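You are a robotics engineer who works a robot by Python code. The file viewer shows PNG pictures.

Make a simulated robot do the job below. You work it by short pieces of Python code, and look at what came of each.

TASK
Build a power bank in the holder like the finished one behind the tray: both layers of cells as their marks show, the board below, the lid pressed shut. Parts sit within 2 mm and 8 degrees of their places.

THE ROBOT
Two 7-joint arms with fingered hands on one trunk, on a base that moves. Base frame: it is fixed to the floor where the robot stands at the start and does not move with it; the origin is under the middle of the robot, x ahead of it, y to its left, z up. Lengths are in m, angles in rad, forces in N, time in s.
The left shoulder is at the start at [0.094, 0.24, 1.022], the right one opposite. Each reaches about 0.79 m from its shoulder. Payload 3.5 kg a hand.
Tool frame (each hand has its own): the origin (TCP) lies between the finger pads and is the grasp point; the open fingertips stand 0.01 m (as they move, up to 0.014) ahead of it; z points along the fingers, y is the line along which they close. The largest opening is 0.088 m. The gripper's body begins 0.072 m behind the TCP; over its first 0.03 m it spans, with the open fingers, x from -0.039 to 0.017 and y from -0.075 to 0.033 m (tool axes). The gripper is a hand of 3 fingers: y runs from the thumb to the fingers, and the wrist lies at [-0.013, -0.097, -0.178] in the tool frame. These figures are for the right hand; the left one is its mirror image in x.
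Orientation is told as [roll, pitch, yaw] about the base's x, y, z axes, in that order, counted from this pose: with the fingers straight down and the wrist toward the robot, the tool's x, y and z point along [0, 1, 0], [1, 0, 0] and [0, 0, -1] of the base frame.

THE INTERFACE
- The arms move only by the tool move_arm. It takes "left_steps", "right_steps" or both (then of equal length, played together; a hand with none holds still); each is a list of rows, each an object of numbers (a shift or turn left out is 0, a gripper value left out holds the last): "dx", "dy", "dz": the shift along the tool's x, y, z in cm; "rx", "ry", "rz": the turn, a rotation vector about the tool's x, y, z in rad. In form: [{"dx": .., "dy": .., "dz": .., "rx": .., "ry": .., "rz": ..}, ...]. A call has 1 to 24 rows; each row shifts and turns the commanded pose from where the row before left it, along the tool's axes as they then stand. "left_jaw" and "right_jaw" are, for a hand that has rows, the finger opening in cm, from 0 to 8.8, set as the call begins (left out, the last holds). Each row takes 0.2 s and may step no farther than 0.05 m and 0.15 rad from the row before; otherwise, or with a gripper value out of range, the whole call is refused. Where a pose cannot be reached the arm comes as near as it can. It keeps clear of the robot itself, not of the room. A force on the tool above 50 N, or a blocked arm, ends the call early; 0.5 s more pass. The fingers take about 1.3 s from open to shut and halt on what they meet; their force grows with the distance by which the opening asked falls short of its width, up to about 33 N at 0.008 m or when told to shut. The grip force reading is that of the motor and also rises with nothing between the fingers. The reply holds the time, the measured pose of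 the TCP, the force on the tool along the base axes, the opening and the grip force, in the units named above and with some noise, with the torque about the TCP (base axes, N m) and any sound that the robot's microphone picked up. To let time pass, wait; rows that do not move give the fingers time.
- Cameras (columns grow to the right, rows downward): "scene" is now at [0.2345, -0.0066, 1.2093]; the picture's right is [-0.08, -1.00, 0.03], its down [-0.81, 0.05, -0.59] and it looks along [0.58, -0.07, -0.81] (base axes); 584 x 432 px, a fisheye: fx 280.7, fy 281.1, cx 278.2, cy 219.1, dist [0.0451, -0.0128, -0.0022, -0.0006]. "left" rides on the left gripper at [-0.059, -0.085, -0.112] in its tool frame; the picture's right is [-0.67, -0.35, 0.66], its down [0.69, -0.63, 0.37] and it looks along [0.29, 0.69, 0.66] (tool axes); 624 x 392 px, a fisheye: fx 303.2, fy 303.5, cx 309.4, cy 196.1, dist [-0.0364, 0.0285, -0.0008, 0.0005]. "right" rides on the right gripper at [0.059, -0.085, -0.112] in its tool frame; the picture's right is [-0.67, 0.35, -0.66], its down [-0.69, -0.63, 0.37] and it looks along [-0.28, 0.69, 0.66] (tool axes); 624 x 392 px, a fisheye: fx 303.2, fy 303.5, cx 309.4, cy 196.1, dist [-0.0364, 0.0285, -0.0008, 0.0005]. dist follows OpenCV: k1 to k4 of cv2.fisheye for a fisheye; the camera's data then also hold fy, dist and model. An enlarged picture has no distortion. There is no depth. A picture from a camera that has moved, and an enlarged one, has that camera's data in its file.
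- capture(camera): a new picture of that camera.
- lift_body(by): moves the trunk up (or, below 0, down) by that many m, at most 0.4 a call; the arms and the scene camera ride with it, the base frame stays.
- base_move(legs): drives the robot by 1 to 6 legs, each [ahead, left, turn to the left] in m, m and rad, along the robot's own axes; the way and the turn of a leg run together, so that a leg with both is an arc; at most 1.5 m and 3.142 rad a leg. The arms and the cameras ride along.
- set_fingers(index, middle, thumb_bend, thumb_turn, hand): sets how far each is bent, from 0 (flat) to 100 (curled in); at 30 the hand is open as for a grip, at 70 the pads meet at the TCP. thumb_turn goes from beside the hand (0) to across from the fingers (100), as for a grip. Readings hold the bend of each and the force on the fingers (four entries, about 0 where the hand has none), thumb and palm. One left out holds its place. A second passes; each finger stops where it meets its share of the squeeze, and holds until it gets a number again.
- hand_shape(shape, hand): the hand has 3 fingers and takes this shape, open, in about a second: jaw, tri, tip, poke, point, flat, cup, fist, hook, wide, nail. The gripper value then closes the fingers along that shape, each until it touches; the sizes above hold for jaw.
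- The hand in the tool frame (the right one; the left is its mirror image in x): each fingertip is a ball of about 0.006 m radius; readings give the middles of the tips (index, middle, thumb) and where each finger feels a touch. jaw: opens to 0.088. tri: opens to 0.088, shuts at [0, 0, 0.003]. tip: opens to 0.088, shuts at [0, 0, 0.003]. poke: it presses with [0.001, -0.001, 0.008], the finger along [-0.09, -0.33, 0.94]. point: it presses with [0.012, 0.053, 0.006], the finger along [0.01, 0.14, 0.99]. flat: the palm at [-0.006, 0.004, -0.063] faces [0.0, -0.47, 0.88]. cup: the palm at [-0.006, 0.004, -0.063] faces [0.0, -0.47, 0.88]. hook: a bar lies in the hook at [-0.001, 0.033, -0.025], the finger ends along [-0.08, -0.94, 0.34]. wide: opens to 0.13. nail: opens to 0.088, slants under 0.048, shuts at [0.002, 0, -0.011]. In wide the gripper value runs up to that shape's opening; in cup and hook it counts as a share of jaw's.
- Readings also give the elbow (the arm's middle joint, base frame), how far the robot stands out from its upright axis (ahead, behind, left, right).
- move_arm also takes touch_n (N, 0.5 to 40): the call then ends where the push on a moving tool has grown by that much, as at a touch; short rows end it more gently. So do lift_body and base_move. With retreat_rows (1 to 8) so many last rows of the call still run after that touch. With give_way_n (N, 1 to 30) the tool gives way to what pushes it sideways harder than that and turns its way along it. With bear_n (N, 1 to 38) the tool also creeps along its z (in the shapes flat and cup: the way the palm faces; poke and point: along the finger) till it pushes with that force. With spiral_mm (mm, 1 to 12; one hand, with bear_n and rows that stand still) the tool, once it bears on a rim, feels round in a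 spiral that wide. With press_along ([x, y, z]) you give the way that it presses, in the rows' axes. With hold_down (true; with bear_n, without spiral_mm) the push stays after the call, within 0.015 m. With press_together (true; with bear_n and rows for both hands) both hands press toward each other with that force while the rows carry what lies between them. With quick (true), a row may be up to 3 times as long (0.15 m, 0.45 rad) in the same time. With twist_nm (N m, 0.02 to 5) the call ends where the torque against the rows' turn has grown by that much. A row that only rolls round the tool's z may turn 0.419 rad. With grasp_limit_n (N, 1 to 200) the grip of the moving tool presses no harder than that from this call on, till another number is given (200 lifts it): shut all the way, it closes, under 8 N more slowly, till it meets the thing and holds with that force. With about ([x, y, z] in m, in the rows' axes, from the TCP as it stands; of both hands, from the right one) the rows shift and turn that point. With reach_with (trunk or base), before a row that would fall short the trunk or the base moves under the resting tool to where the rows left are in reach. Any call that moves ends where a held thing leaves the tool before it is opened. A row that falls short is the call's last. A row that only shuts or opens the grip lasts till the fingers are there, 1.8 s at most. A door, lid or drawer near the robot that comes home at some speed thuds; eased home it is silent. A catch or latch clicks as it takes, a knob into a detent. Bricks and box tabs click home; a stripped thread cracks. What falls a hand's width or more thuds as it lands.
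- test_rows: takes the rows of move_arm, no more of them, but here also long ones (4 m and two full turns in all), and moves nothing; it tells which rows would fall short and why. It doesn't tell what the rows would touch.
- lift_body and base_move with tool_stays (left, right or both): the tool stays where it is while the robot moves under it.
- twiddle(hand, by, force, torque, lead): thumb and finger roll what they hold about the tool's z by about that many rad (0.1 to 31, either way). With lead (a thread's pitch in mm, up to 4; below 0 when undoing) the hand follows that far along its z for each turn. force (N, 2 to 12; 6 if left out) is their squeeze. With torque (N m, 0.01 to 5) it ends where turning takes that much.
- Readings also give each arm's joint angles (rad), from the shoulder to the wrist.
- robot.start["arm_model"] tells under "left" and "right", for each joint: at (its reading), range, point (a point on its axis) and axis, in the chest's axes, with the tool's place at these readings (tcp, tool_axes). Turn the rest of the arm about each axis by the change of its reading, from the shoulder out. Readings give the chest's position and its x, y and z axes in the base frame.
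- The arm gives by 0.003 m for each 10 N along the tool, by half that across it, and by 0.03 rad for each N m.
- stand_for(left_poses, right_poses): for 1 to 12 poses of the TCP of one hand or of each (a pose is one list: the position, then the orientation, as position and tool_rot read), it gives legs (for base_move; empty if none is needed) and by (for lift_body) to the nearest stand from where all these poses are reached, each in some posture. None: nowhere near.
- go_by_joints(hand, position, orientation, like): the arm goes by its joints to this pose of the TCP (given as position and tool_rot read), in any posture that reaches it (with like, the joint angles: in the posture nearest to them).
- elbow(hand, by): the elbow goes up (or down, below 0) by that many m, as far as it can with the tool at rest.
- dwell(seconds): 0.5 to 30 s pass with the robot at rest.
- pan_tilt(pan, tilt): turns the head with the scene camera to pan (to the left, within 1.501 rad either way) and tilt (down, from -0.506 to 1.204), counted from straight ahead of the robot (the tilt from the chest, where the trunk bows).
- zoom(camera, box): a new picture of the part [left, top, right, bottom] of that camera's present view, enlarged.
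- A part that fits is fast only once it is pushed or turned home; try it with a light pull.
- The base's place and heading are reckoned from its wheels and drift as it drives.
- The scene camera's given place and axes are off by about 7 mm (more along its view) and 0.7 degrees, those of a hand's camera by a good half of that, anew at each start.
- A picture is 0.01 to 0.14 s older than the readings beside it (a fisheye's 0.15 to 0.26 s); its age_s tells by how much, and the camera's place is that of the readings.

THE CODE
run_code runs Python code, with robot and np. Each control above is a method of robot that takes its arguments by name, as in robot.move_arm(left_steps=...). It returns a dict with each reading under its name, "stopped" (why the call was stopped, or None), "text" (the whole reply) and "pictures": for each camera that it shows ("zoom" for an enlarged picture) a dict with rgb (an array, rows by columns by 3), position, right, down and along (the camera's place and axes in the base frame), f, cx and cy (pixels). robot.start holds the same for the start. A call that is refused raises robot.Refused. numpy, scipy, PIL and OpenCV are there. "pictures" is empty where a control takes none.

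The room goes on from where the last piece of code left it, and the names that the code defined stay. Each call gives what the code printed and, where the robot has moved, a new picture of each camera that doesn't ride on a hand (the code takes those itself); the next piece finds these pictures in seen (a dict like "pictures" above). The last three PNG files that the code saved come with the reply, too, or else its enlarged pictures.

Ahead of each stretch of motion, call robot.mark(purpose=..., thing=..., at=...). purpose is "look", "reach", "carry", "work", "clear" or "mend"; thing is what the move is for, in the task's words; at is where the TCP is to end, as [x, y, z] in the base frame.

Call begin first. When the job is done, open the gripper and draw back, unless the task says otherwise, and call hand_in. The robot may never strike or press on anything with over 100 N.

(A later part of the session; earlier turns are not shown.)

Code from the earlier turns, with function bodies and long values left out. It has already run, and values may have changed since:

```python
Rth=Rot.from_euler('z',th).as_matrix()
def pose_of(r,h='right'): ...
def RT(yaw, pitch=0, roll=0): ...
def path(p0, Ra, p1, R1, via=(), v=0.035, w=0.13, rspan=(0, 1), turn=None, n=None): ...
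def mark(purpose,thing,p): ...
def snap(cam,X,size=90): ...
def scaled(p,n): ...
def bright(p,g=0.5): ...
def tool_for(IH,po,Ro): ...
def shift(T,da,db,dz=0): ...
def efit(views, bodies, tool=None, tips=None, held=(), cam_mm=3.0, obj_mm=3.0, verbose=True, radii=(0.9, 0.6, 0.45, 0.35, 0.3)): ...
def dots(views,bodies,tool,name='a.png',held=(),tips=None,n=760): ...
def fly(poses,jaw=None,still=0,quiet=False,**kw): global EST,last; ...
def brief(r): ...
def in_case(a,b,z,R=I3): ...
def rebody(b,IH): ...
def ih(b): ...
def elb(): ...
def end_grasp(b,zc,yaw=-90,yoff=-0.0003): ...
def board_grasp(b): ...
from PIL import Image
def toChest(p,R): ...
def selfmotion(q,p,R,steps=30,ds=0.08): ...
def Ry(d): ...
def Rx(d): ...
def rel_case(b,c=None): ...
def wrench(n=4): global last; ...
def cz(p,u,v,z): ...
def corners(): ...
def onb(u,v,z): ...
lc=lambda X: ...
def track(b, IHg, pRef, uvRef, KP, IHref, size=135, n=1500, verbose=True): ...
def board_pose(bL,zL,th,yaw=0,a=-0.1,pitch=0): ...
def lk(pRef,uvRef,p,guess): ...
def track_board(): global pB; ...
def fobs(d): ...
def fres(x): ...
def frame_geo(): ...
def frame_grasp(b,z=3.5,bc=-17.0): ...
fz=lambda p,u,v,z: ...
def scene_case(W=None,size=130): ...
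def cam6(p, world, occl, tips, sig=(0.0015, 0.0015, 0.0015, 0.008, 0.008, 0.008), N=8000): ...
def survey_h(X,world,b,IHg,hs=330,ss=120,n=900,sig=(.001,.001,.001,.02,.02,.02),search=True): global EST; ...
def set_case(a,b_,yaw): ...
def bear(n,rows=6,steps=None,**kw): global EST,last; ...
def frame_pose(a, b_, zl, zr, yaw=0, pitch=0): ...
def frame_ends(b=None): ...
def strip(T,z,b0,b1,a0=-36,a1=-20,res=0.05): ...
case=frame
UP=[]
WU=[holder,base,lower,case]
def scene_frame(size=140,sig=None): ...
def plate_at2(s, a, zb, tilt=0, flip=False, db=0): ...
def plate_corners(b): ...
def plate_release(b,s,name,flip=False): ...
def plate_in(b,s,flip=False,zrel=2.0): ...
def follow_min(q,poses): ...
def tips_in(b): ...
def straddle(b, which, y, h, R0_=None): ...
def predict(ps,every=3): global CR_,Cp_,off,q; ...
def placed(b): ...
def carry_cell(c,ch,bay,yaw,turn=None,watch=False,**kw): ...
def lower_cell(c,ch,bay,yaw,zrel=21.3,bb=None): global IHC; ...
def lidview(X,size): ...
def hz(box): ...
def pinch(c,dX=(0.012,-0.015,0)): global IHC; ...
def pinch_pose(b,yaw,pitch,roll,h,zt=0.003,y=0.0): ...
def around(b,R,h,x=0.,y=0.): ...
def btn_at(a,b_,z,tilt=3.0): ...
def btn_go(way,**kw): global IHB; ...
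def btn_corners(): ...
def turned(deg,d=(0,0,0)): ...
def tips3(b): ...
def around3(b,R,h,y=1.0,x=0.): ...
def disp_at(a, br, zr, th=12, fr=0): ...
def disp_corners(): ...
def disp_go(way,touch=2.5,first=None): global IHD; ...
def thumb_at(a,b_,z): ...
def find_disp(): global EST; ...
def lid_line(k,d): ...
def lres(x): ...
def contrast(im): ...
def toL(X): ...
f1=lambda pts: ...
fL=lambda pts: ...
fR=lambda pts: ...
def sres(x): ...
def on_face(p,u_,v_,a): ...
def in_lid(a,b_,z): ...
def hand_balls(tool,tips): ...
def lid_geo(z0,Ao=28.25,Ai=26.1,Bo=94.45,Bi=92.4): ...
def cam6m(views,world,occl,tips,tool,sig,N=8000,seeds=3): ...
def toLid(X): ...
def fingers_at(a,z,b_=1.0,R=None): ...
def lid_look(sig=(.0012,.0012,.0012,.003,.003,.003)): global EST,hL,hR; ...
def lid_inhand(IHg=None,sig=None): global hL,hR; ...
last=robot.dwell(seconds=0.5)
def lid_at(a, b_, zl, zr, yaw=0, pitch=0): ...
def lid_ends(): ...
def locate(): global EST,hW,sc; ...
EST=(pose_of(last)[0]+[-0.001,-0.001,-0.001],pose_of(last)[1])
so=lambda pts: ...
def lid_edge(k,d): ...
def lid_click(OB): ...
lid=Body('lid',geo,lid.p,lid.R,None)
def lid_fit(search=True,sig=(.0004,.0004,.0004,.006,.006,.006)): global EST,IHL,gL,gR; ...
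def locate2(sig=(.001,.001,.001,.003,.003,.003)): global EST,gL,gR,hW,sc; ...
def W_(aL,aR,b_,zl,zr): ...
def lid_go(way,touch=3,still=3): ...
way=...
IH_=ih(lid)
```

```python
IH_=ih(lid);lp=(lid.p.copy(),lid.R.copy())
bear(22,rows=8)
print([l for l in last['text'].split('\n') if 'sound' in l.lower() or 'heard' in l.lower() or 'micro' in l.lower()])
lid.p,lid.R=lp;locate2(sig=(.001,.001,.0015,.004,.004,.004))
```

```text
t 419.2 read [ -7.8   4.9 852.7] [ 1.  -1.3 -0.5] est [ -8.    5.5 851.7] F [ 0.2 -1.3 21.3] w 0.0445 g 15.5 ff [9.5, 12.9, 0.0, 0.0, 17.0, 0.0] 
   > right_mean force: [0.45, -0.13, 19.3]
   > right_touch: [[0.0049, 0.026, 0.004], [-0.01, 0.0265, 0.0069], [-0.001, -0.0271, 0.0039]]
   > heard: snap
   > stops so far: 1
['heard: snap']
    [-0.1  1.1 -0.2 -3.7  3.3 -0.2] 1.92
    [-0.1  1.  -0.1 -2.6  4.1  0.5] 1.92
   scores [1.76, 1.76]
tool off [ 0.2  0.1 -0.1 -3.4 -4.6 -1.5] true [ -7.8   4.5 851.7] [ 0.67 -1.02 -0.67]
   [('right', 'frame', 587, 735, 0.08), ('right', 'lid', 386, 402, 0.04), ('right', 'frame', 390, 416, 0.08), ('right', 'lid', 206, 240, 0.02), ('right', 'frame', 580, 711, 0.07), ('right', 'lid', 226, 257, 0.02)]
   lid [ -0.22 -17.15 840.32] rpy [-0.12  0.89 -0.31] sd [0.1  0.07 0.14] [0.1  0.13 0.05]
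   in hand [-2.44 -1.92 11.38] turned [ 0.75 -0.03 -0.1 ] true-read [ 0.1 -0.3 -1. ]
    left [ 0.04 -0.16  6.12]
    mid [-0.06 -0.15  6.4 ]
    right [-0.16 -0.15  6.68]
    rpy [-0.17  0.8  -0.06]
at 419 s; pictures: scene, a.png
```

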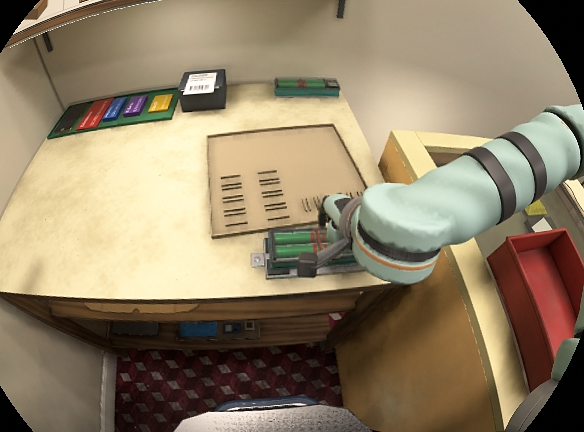

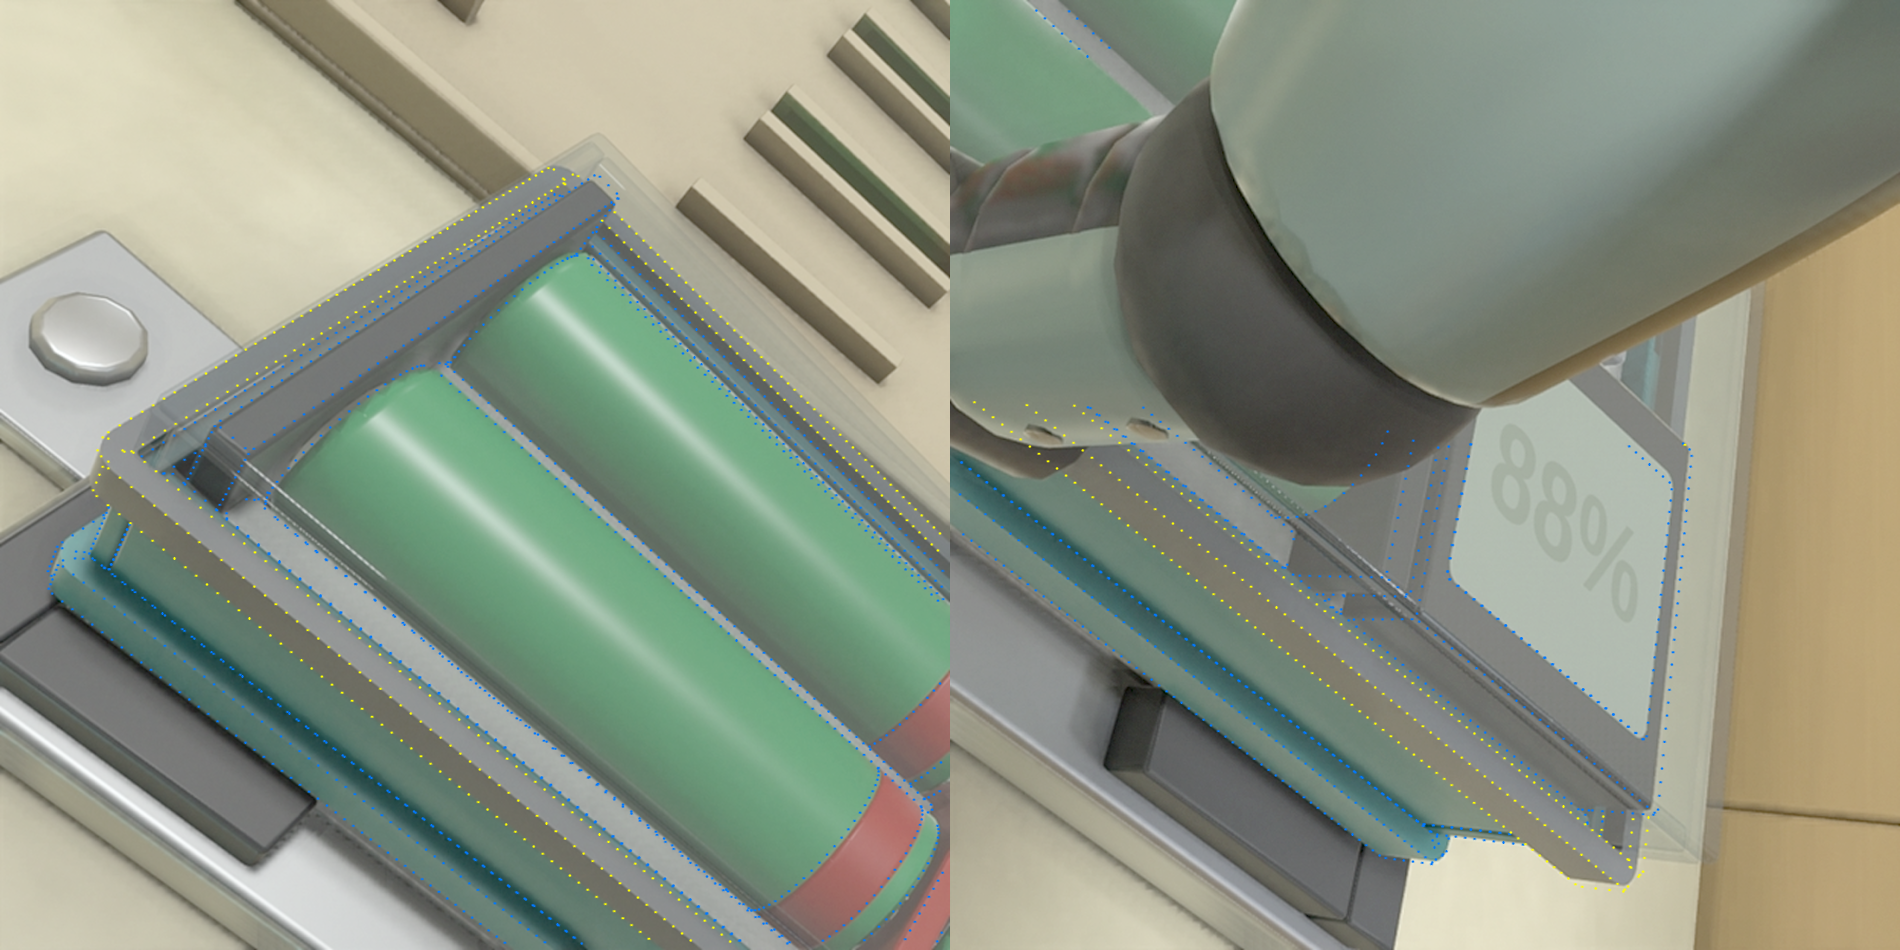

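```python
lp=(lid.p.copy(),lid.R.copy());z0=pose_of(last)[0][2]
mark('work','lid',shift(EST,0,0,4)[0])
def Fz(): return (np.array(last['right_mean force'])@Rth)[2]
fly([shift(EST,0,0,1.3),shift(EST,0,0,2.6)],still=3)
print(Fz(),(pose_of(last)[0][2]-z0)*1e3)
```

```text
t 420.3 read [ -7.9   4.7 853.2] [ 1.  -1.1 -0.6] est [ -7.8   4.5 854.3] F [ 0.6  0.5 15.7] w 0.0442 g 16.5 ff [9.5, 10.5, 0.0, 0.0, 16.2, 0.0] 
   > right_mean force: [0.46, 0.26, 14.91]
   > right_touch: [[0.0054, 0.0263, 0.0038], [-0.0096, 0.0266, 0.0072], [-0.0012, -0.0263, 0.0016]]
   > stops so far: 1
14.91 0.49999999999994493
at 420 s; pictures: scene
```

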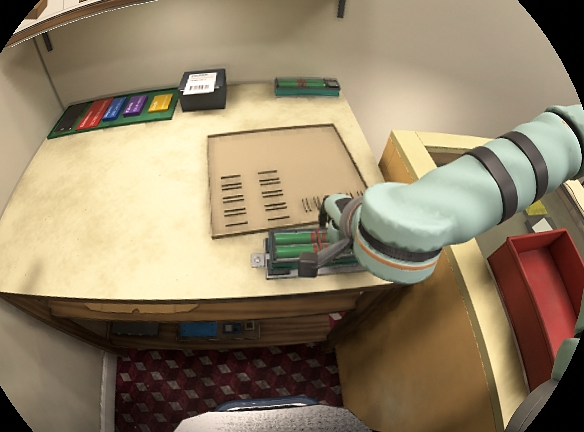

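```python
fly([shift(EST,0,0,z) for z in (2,4,5.8,7.0)],still=3)
print(Fz(),(pose_of(last)[0][2]-z0)*1e3)
EST=(np.array([EST[0][0],EST[0][1],pose_of(last)[0][2]-0.001]),EST[1])
lid.p,lid.R=lp;locate2(sig=(.001,.001,.002,.006,.006,.004))
```

```text
t 421.8 read [ -9.    4.8 854.6] [ 0.9 -0.8 -0.5] est [ -7.8   4.5 861.3] F [ 0.3  0.1 -1.1] w 0.044 g 16.5 ff [9.3, 5.7, 0.0, 0.0, 14.6, 0.0] 
   > right_mean force: [-0.42, 0.54, -2.29]
   > right_touch: [[0.0057, 0.0261, 0.0044], [-0.0106, 0.0255, 0.0052], [-0.0014, -0.0253, 0.0025]]
   > stops so far: 1
-2.29 1.9000000000000128
    [  0.2   0.6  -0.2  -5.6 -10.5  -2.1] 1.95
    [  0.2   0.6  -0.2  -4.9 -10.   -1.7] 1.95
   scores [1.87, 1.87]
tool off [ 0.1 -0.  -0.2 -1.2 -0.4 -1.4] true [ -7.9   4.  853.6] [ 0.7  -0.45 -0.41]
   [('right', 'frame', 648, 748, 0.08), ('right', 'lid', 393, 409, 0.04), ('right', 'frame', 379, 414, 0.07), ('right', 'lid', 218, 233, 0.04), ('right', 'frame', 578, 729, 0.06), ('right', 'lid', 237, 266, 0.04)]
   lid [ -0.03 -17.15 840.01] rpy [ 0.3   0.64 -0.11] sd [0.07 0.06 0.1 ] [0.1  0.11 0.05]
   in hand [-1.89 -1.51 13.56] turned [-0.82  0.16 -0.14] true-read [ 1.1 -0.8 -1. ]
    left [-0.07 -0.15  6.48]
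    mid [ 0.13 -0.15  6.1 ]
    right [ 0.34 -0.15  5.71]
    rpy [0.24 0.56 0.13]
at 422 s; pictures: scene, a.png
```

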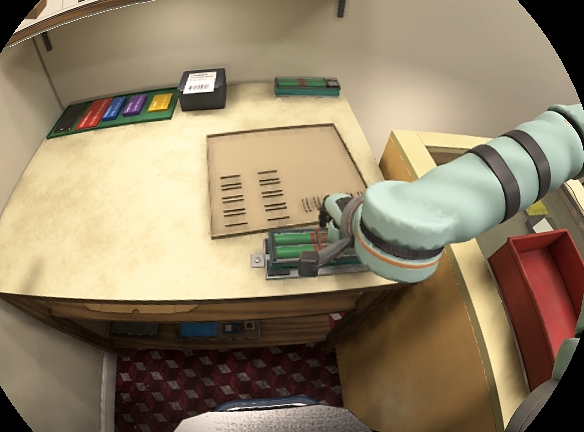

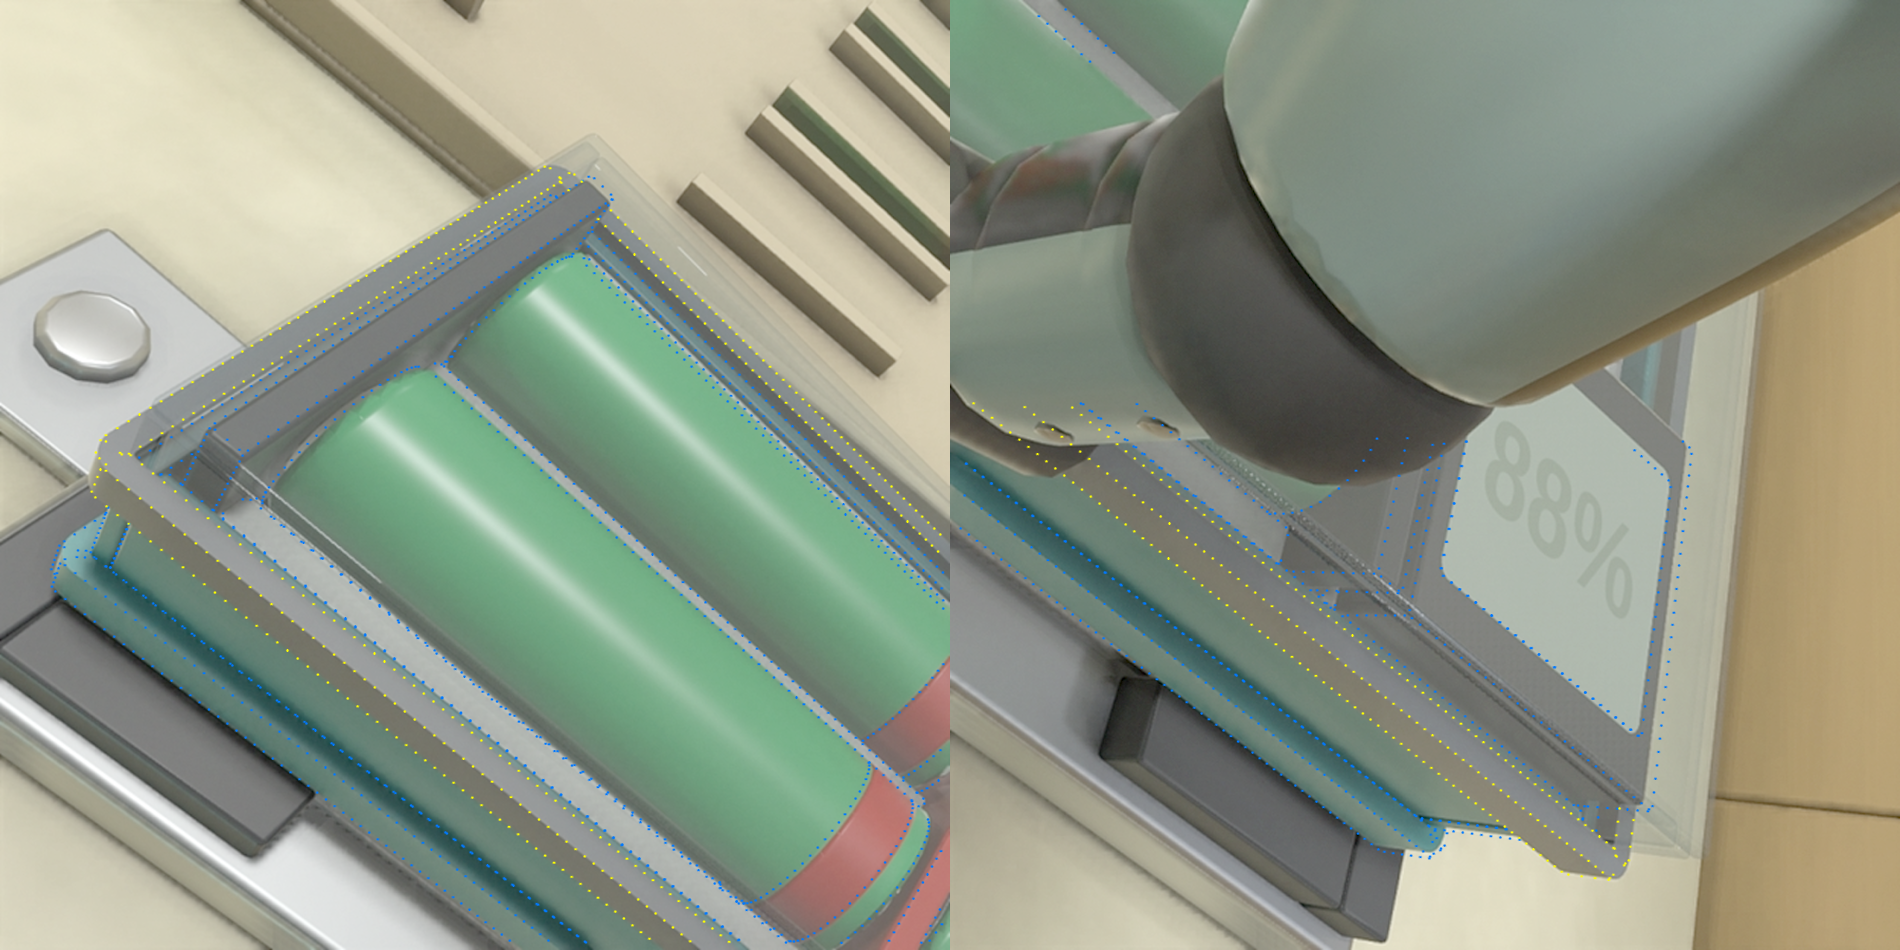

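```python
end=(np.array([0.085,-0.10,0.955]),RT(0))
mark('clear','lid',end[0])
last=robot.move_arm(right_steps=[dict(dx=0.)],right_jaw=6.8);brief(last)
ps=path(*EST,*end,via=[EST[0]+[0,0,0.05],EST[0]+[0.01,-0.01,0.10]],v=0.025,w=0.1);o=predict(ps,3)
fly(ps,still=1);print(elb())
sc=bright(scaled(snap('scene',in_case(0,-17,5)[0],150),1800),0.6)
Image.fromarray(sc['rgb'][450:1400]).save('a.png')
lid.sig=[.0005,.0005,.0005,.003,.003,.003];case.sig=[.0005,.0005,.0003,.001,.001,.002]
efit([sc],WU+UP+[lid],tool=EST,radii=(0.4,0.3,0.25));lid_ends()
dots([sc],WU+[lid],EST,'b.png',held=[lid],n=1800);Image.open('b.png').crop((0,450,1800,1400)).save('b.png')
```

```text
t 423.1 read [ -9.1   4.5 854.5] [ 0.9 -0.8 -0.5] est [ -7.9   4.  853.6] F [-0.8  0.3 -0.9] w 0.0699 g 0.0 ff [0.1, 0.0, 0.0, 0.0, 0.0, 0.0] 
   > right_mean force: [0.01, 0.37, -0.42]
   > stops so far: 1
0 1.0 [ 2.22  1.14 -1.81  2.47 -2.55  1.53 -1.66] [-0.106 -0.272  1.17 ] [-0.108 -0.011  1.049]
3 0.0 [ 2.34  1.31 -1.75  2.39 -2.3   1.48 -1.91] [-0.147 -0.305  1.191] [-0.085 -0.035  1.113]
6 0.0 [ 2.33  1.45 -1.78  2.23 -2.2   1.38 -2.18] [-0.176 -0.336  1.18 ] [-0.038 -0.088  1.135]
8 -0.0 [ 2.3   1.49 -1.79  2.14 -2.15  1.32 -2.29] [-0.183 -0.344  1.174] [-0.014 -0.115  1.137]
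t 425.5 read [ 86.5 -99.7 955.1] [ 0.1 -0.3  0.1] est [  85. -100.  955.] F [0.2 0.5 0.4] w 0.0696 g 0.0 ff [0.0, 0.0, 0.0, 0.0, 0.1, 0.0] 
   > stops so far: 1
[-0.1814 -0.3458  1.1692]
tool off None true [  85. -100.  955.] [-0.  0. -0.]
   [('scene', 'holder', 375, 404, 0.23), ('scene', 'base', 603, 723, 0.09), ('scene', 'frame', 2085, 2166, 0.11), ('scene', 'lid', 1088, 1182, 0.07)]
   frame [ -0.46   0.44 834.47] rpy [ 0.05  0.03 -0.13] sd [0.08 0.05 0.15] [0.05 0.05 0.03]
   lid [  0.19 -17.35 839.35] rpy [0.31 0.44 0.03] sd [0.14 0.06 0.24] [0.1  0.08 0.06]
    left [ 0.43 -0.28  5.32]
    mid [ 0.68 -0.28  4.9 ]
    right [ 0.93 -0.28  4.48]
    rpy [0.26 0.41 0.16]
at 425 s; pictures: scene, a.png, b.png
```

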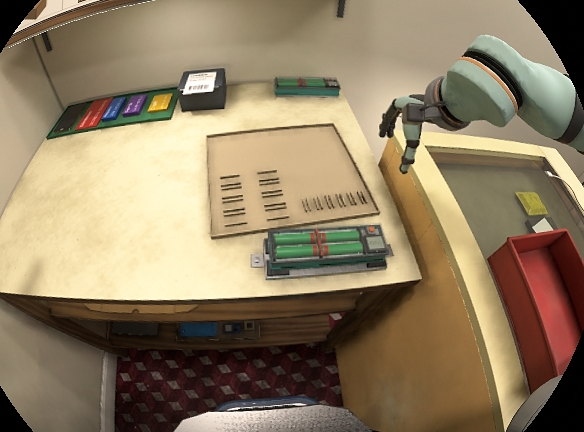

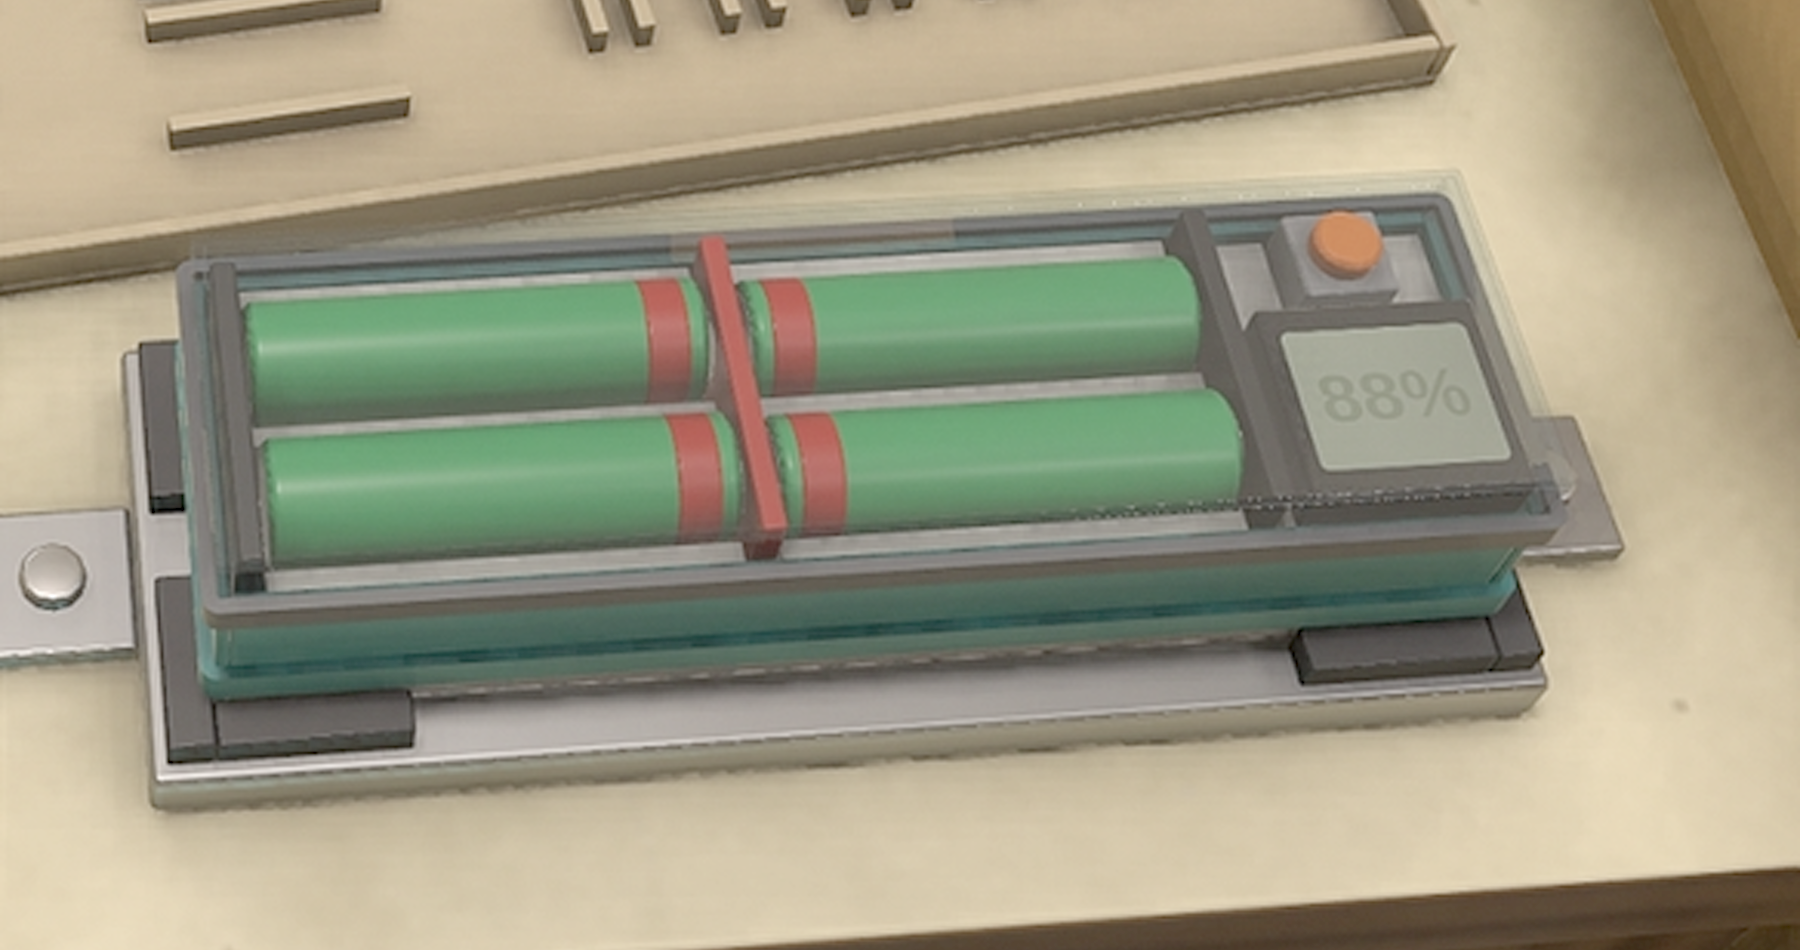

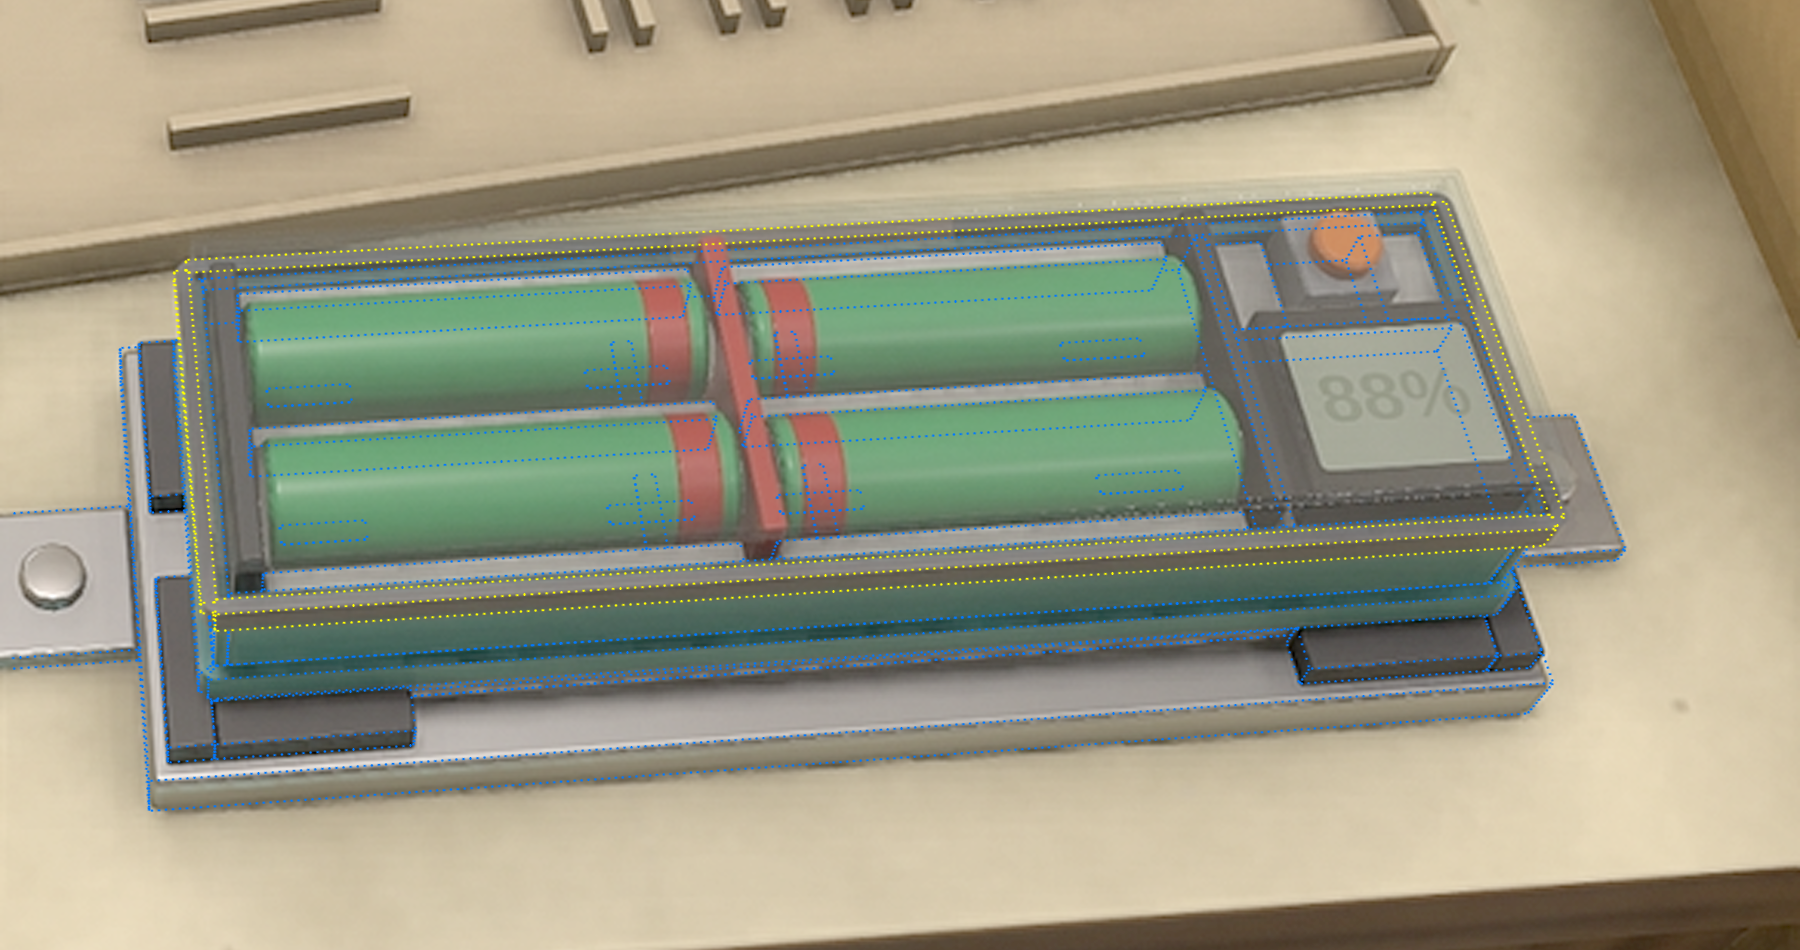

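Request:
hand_in()

```text
Handed in.
```

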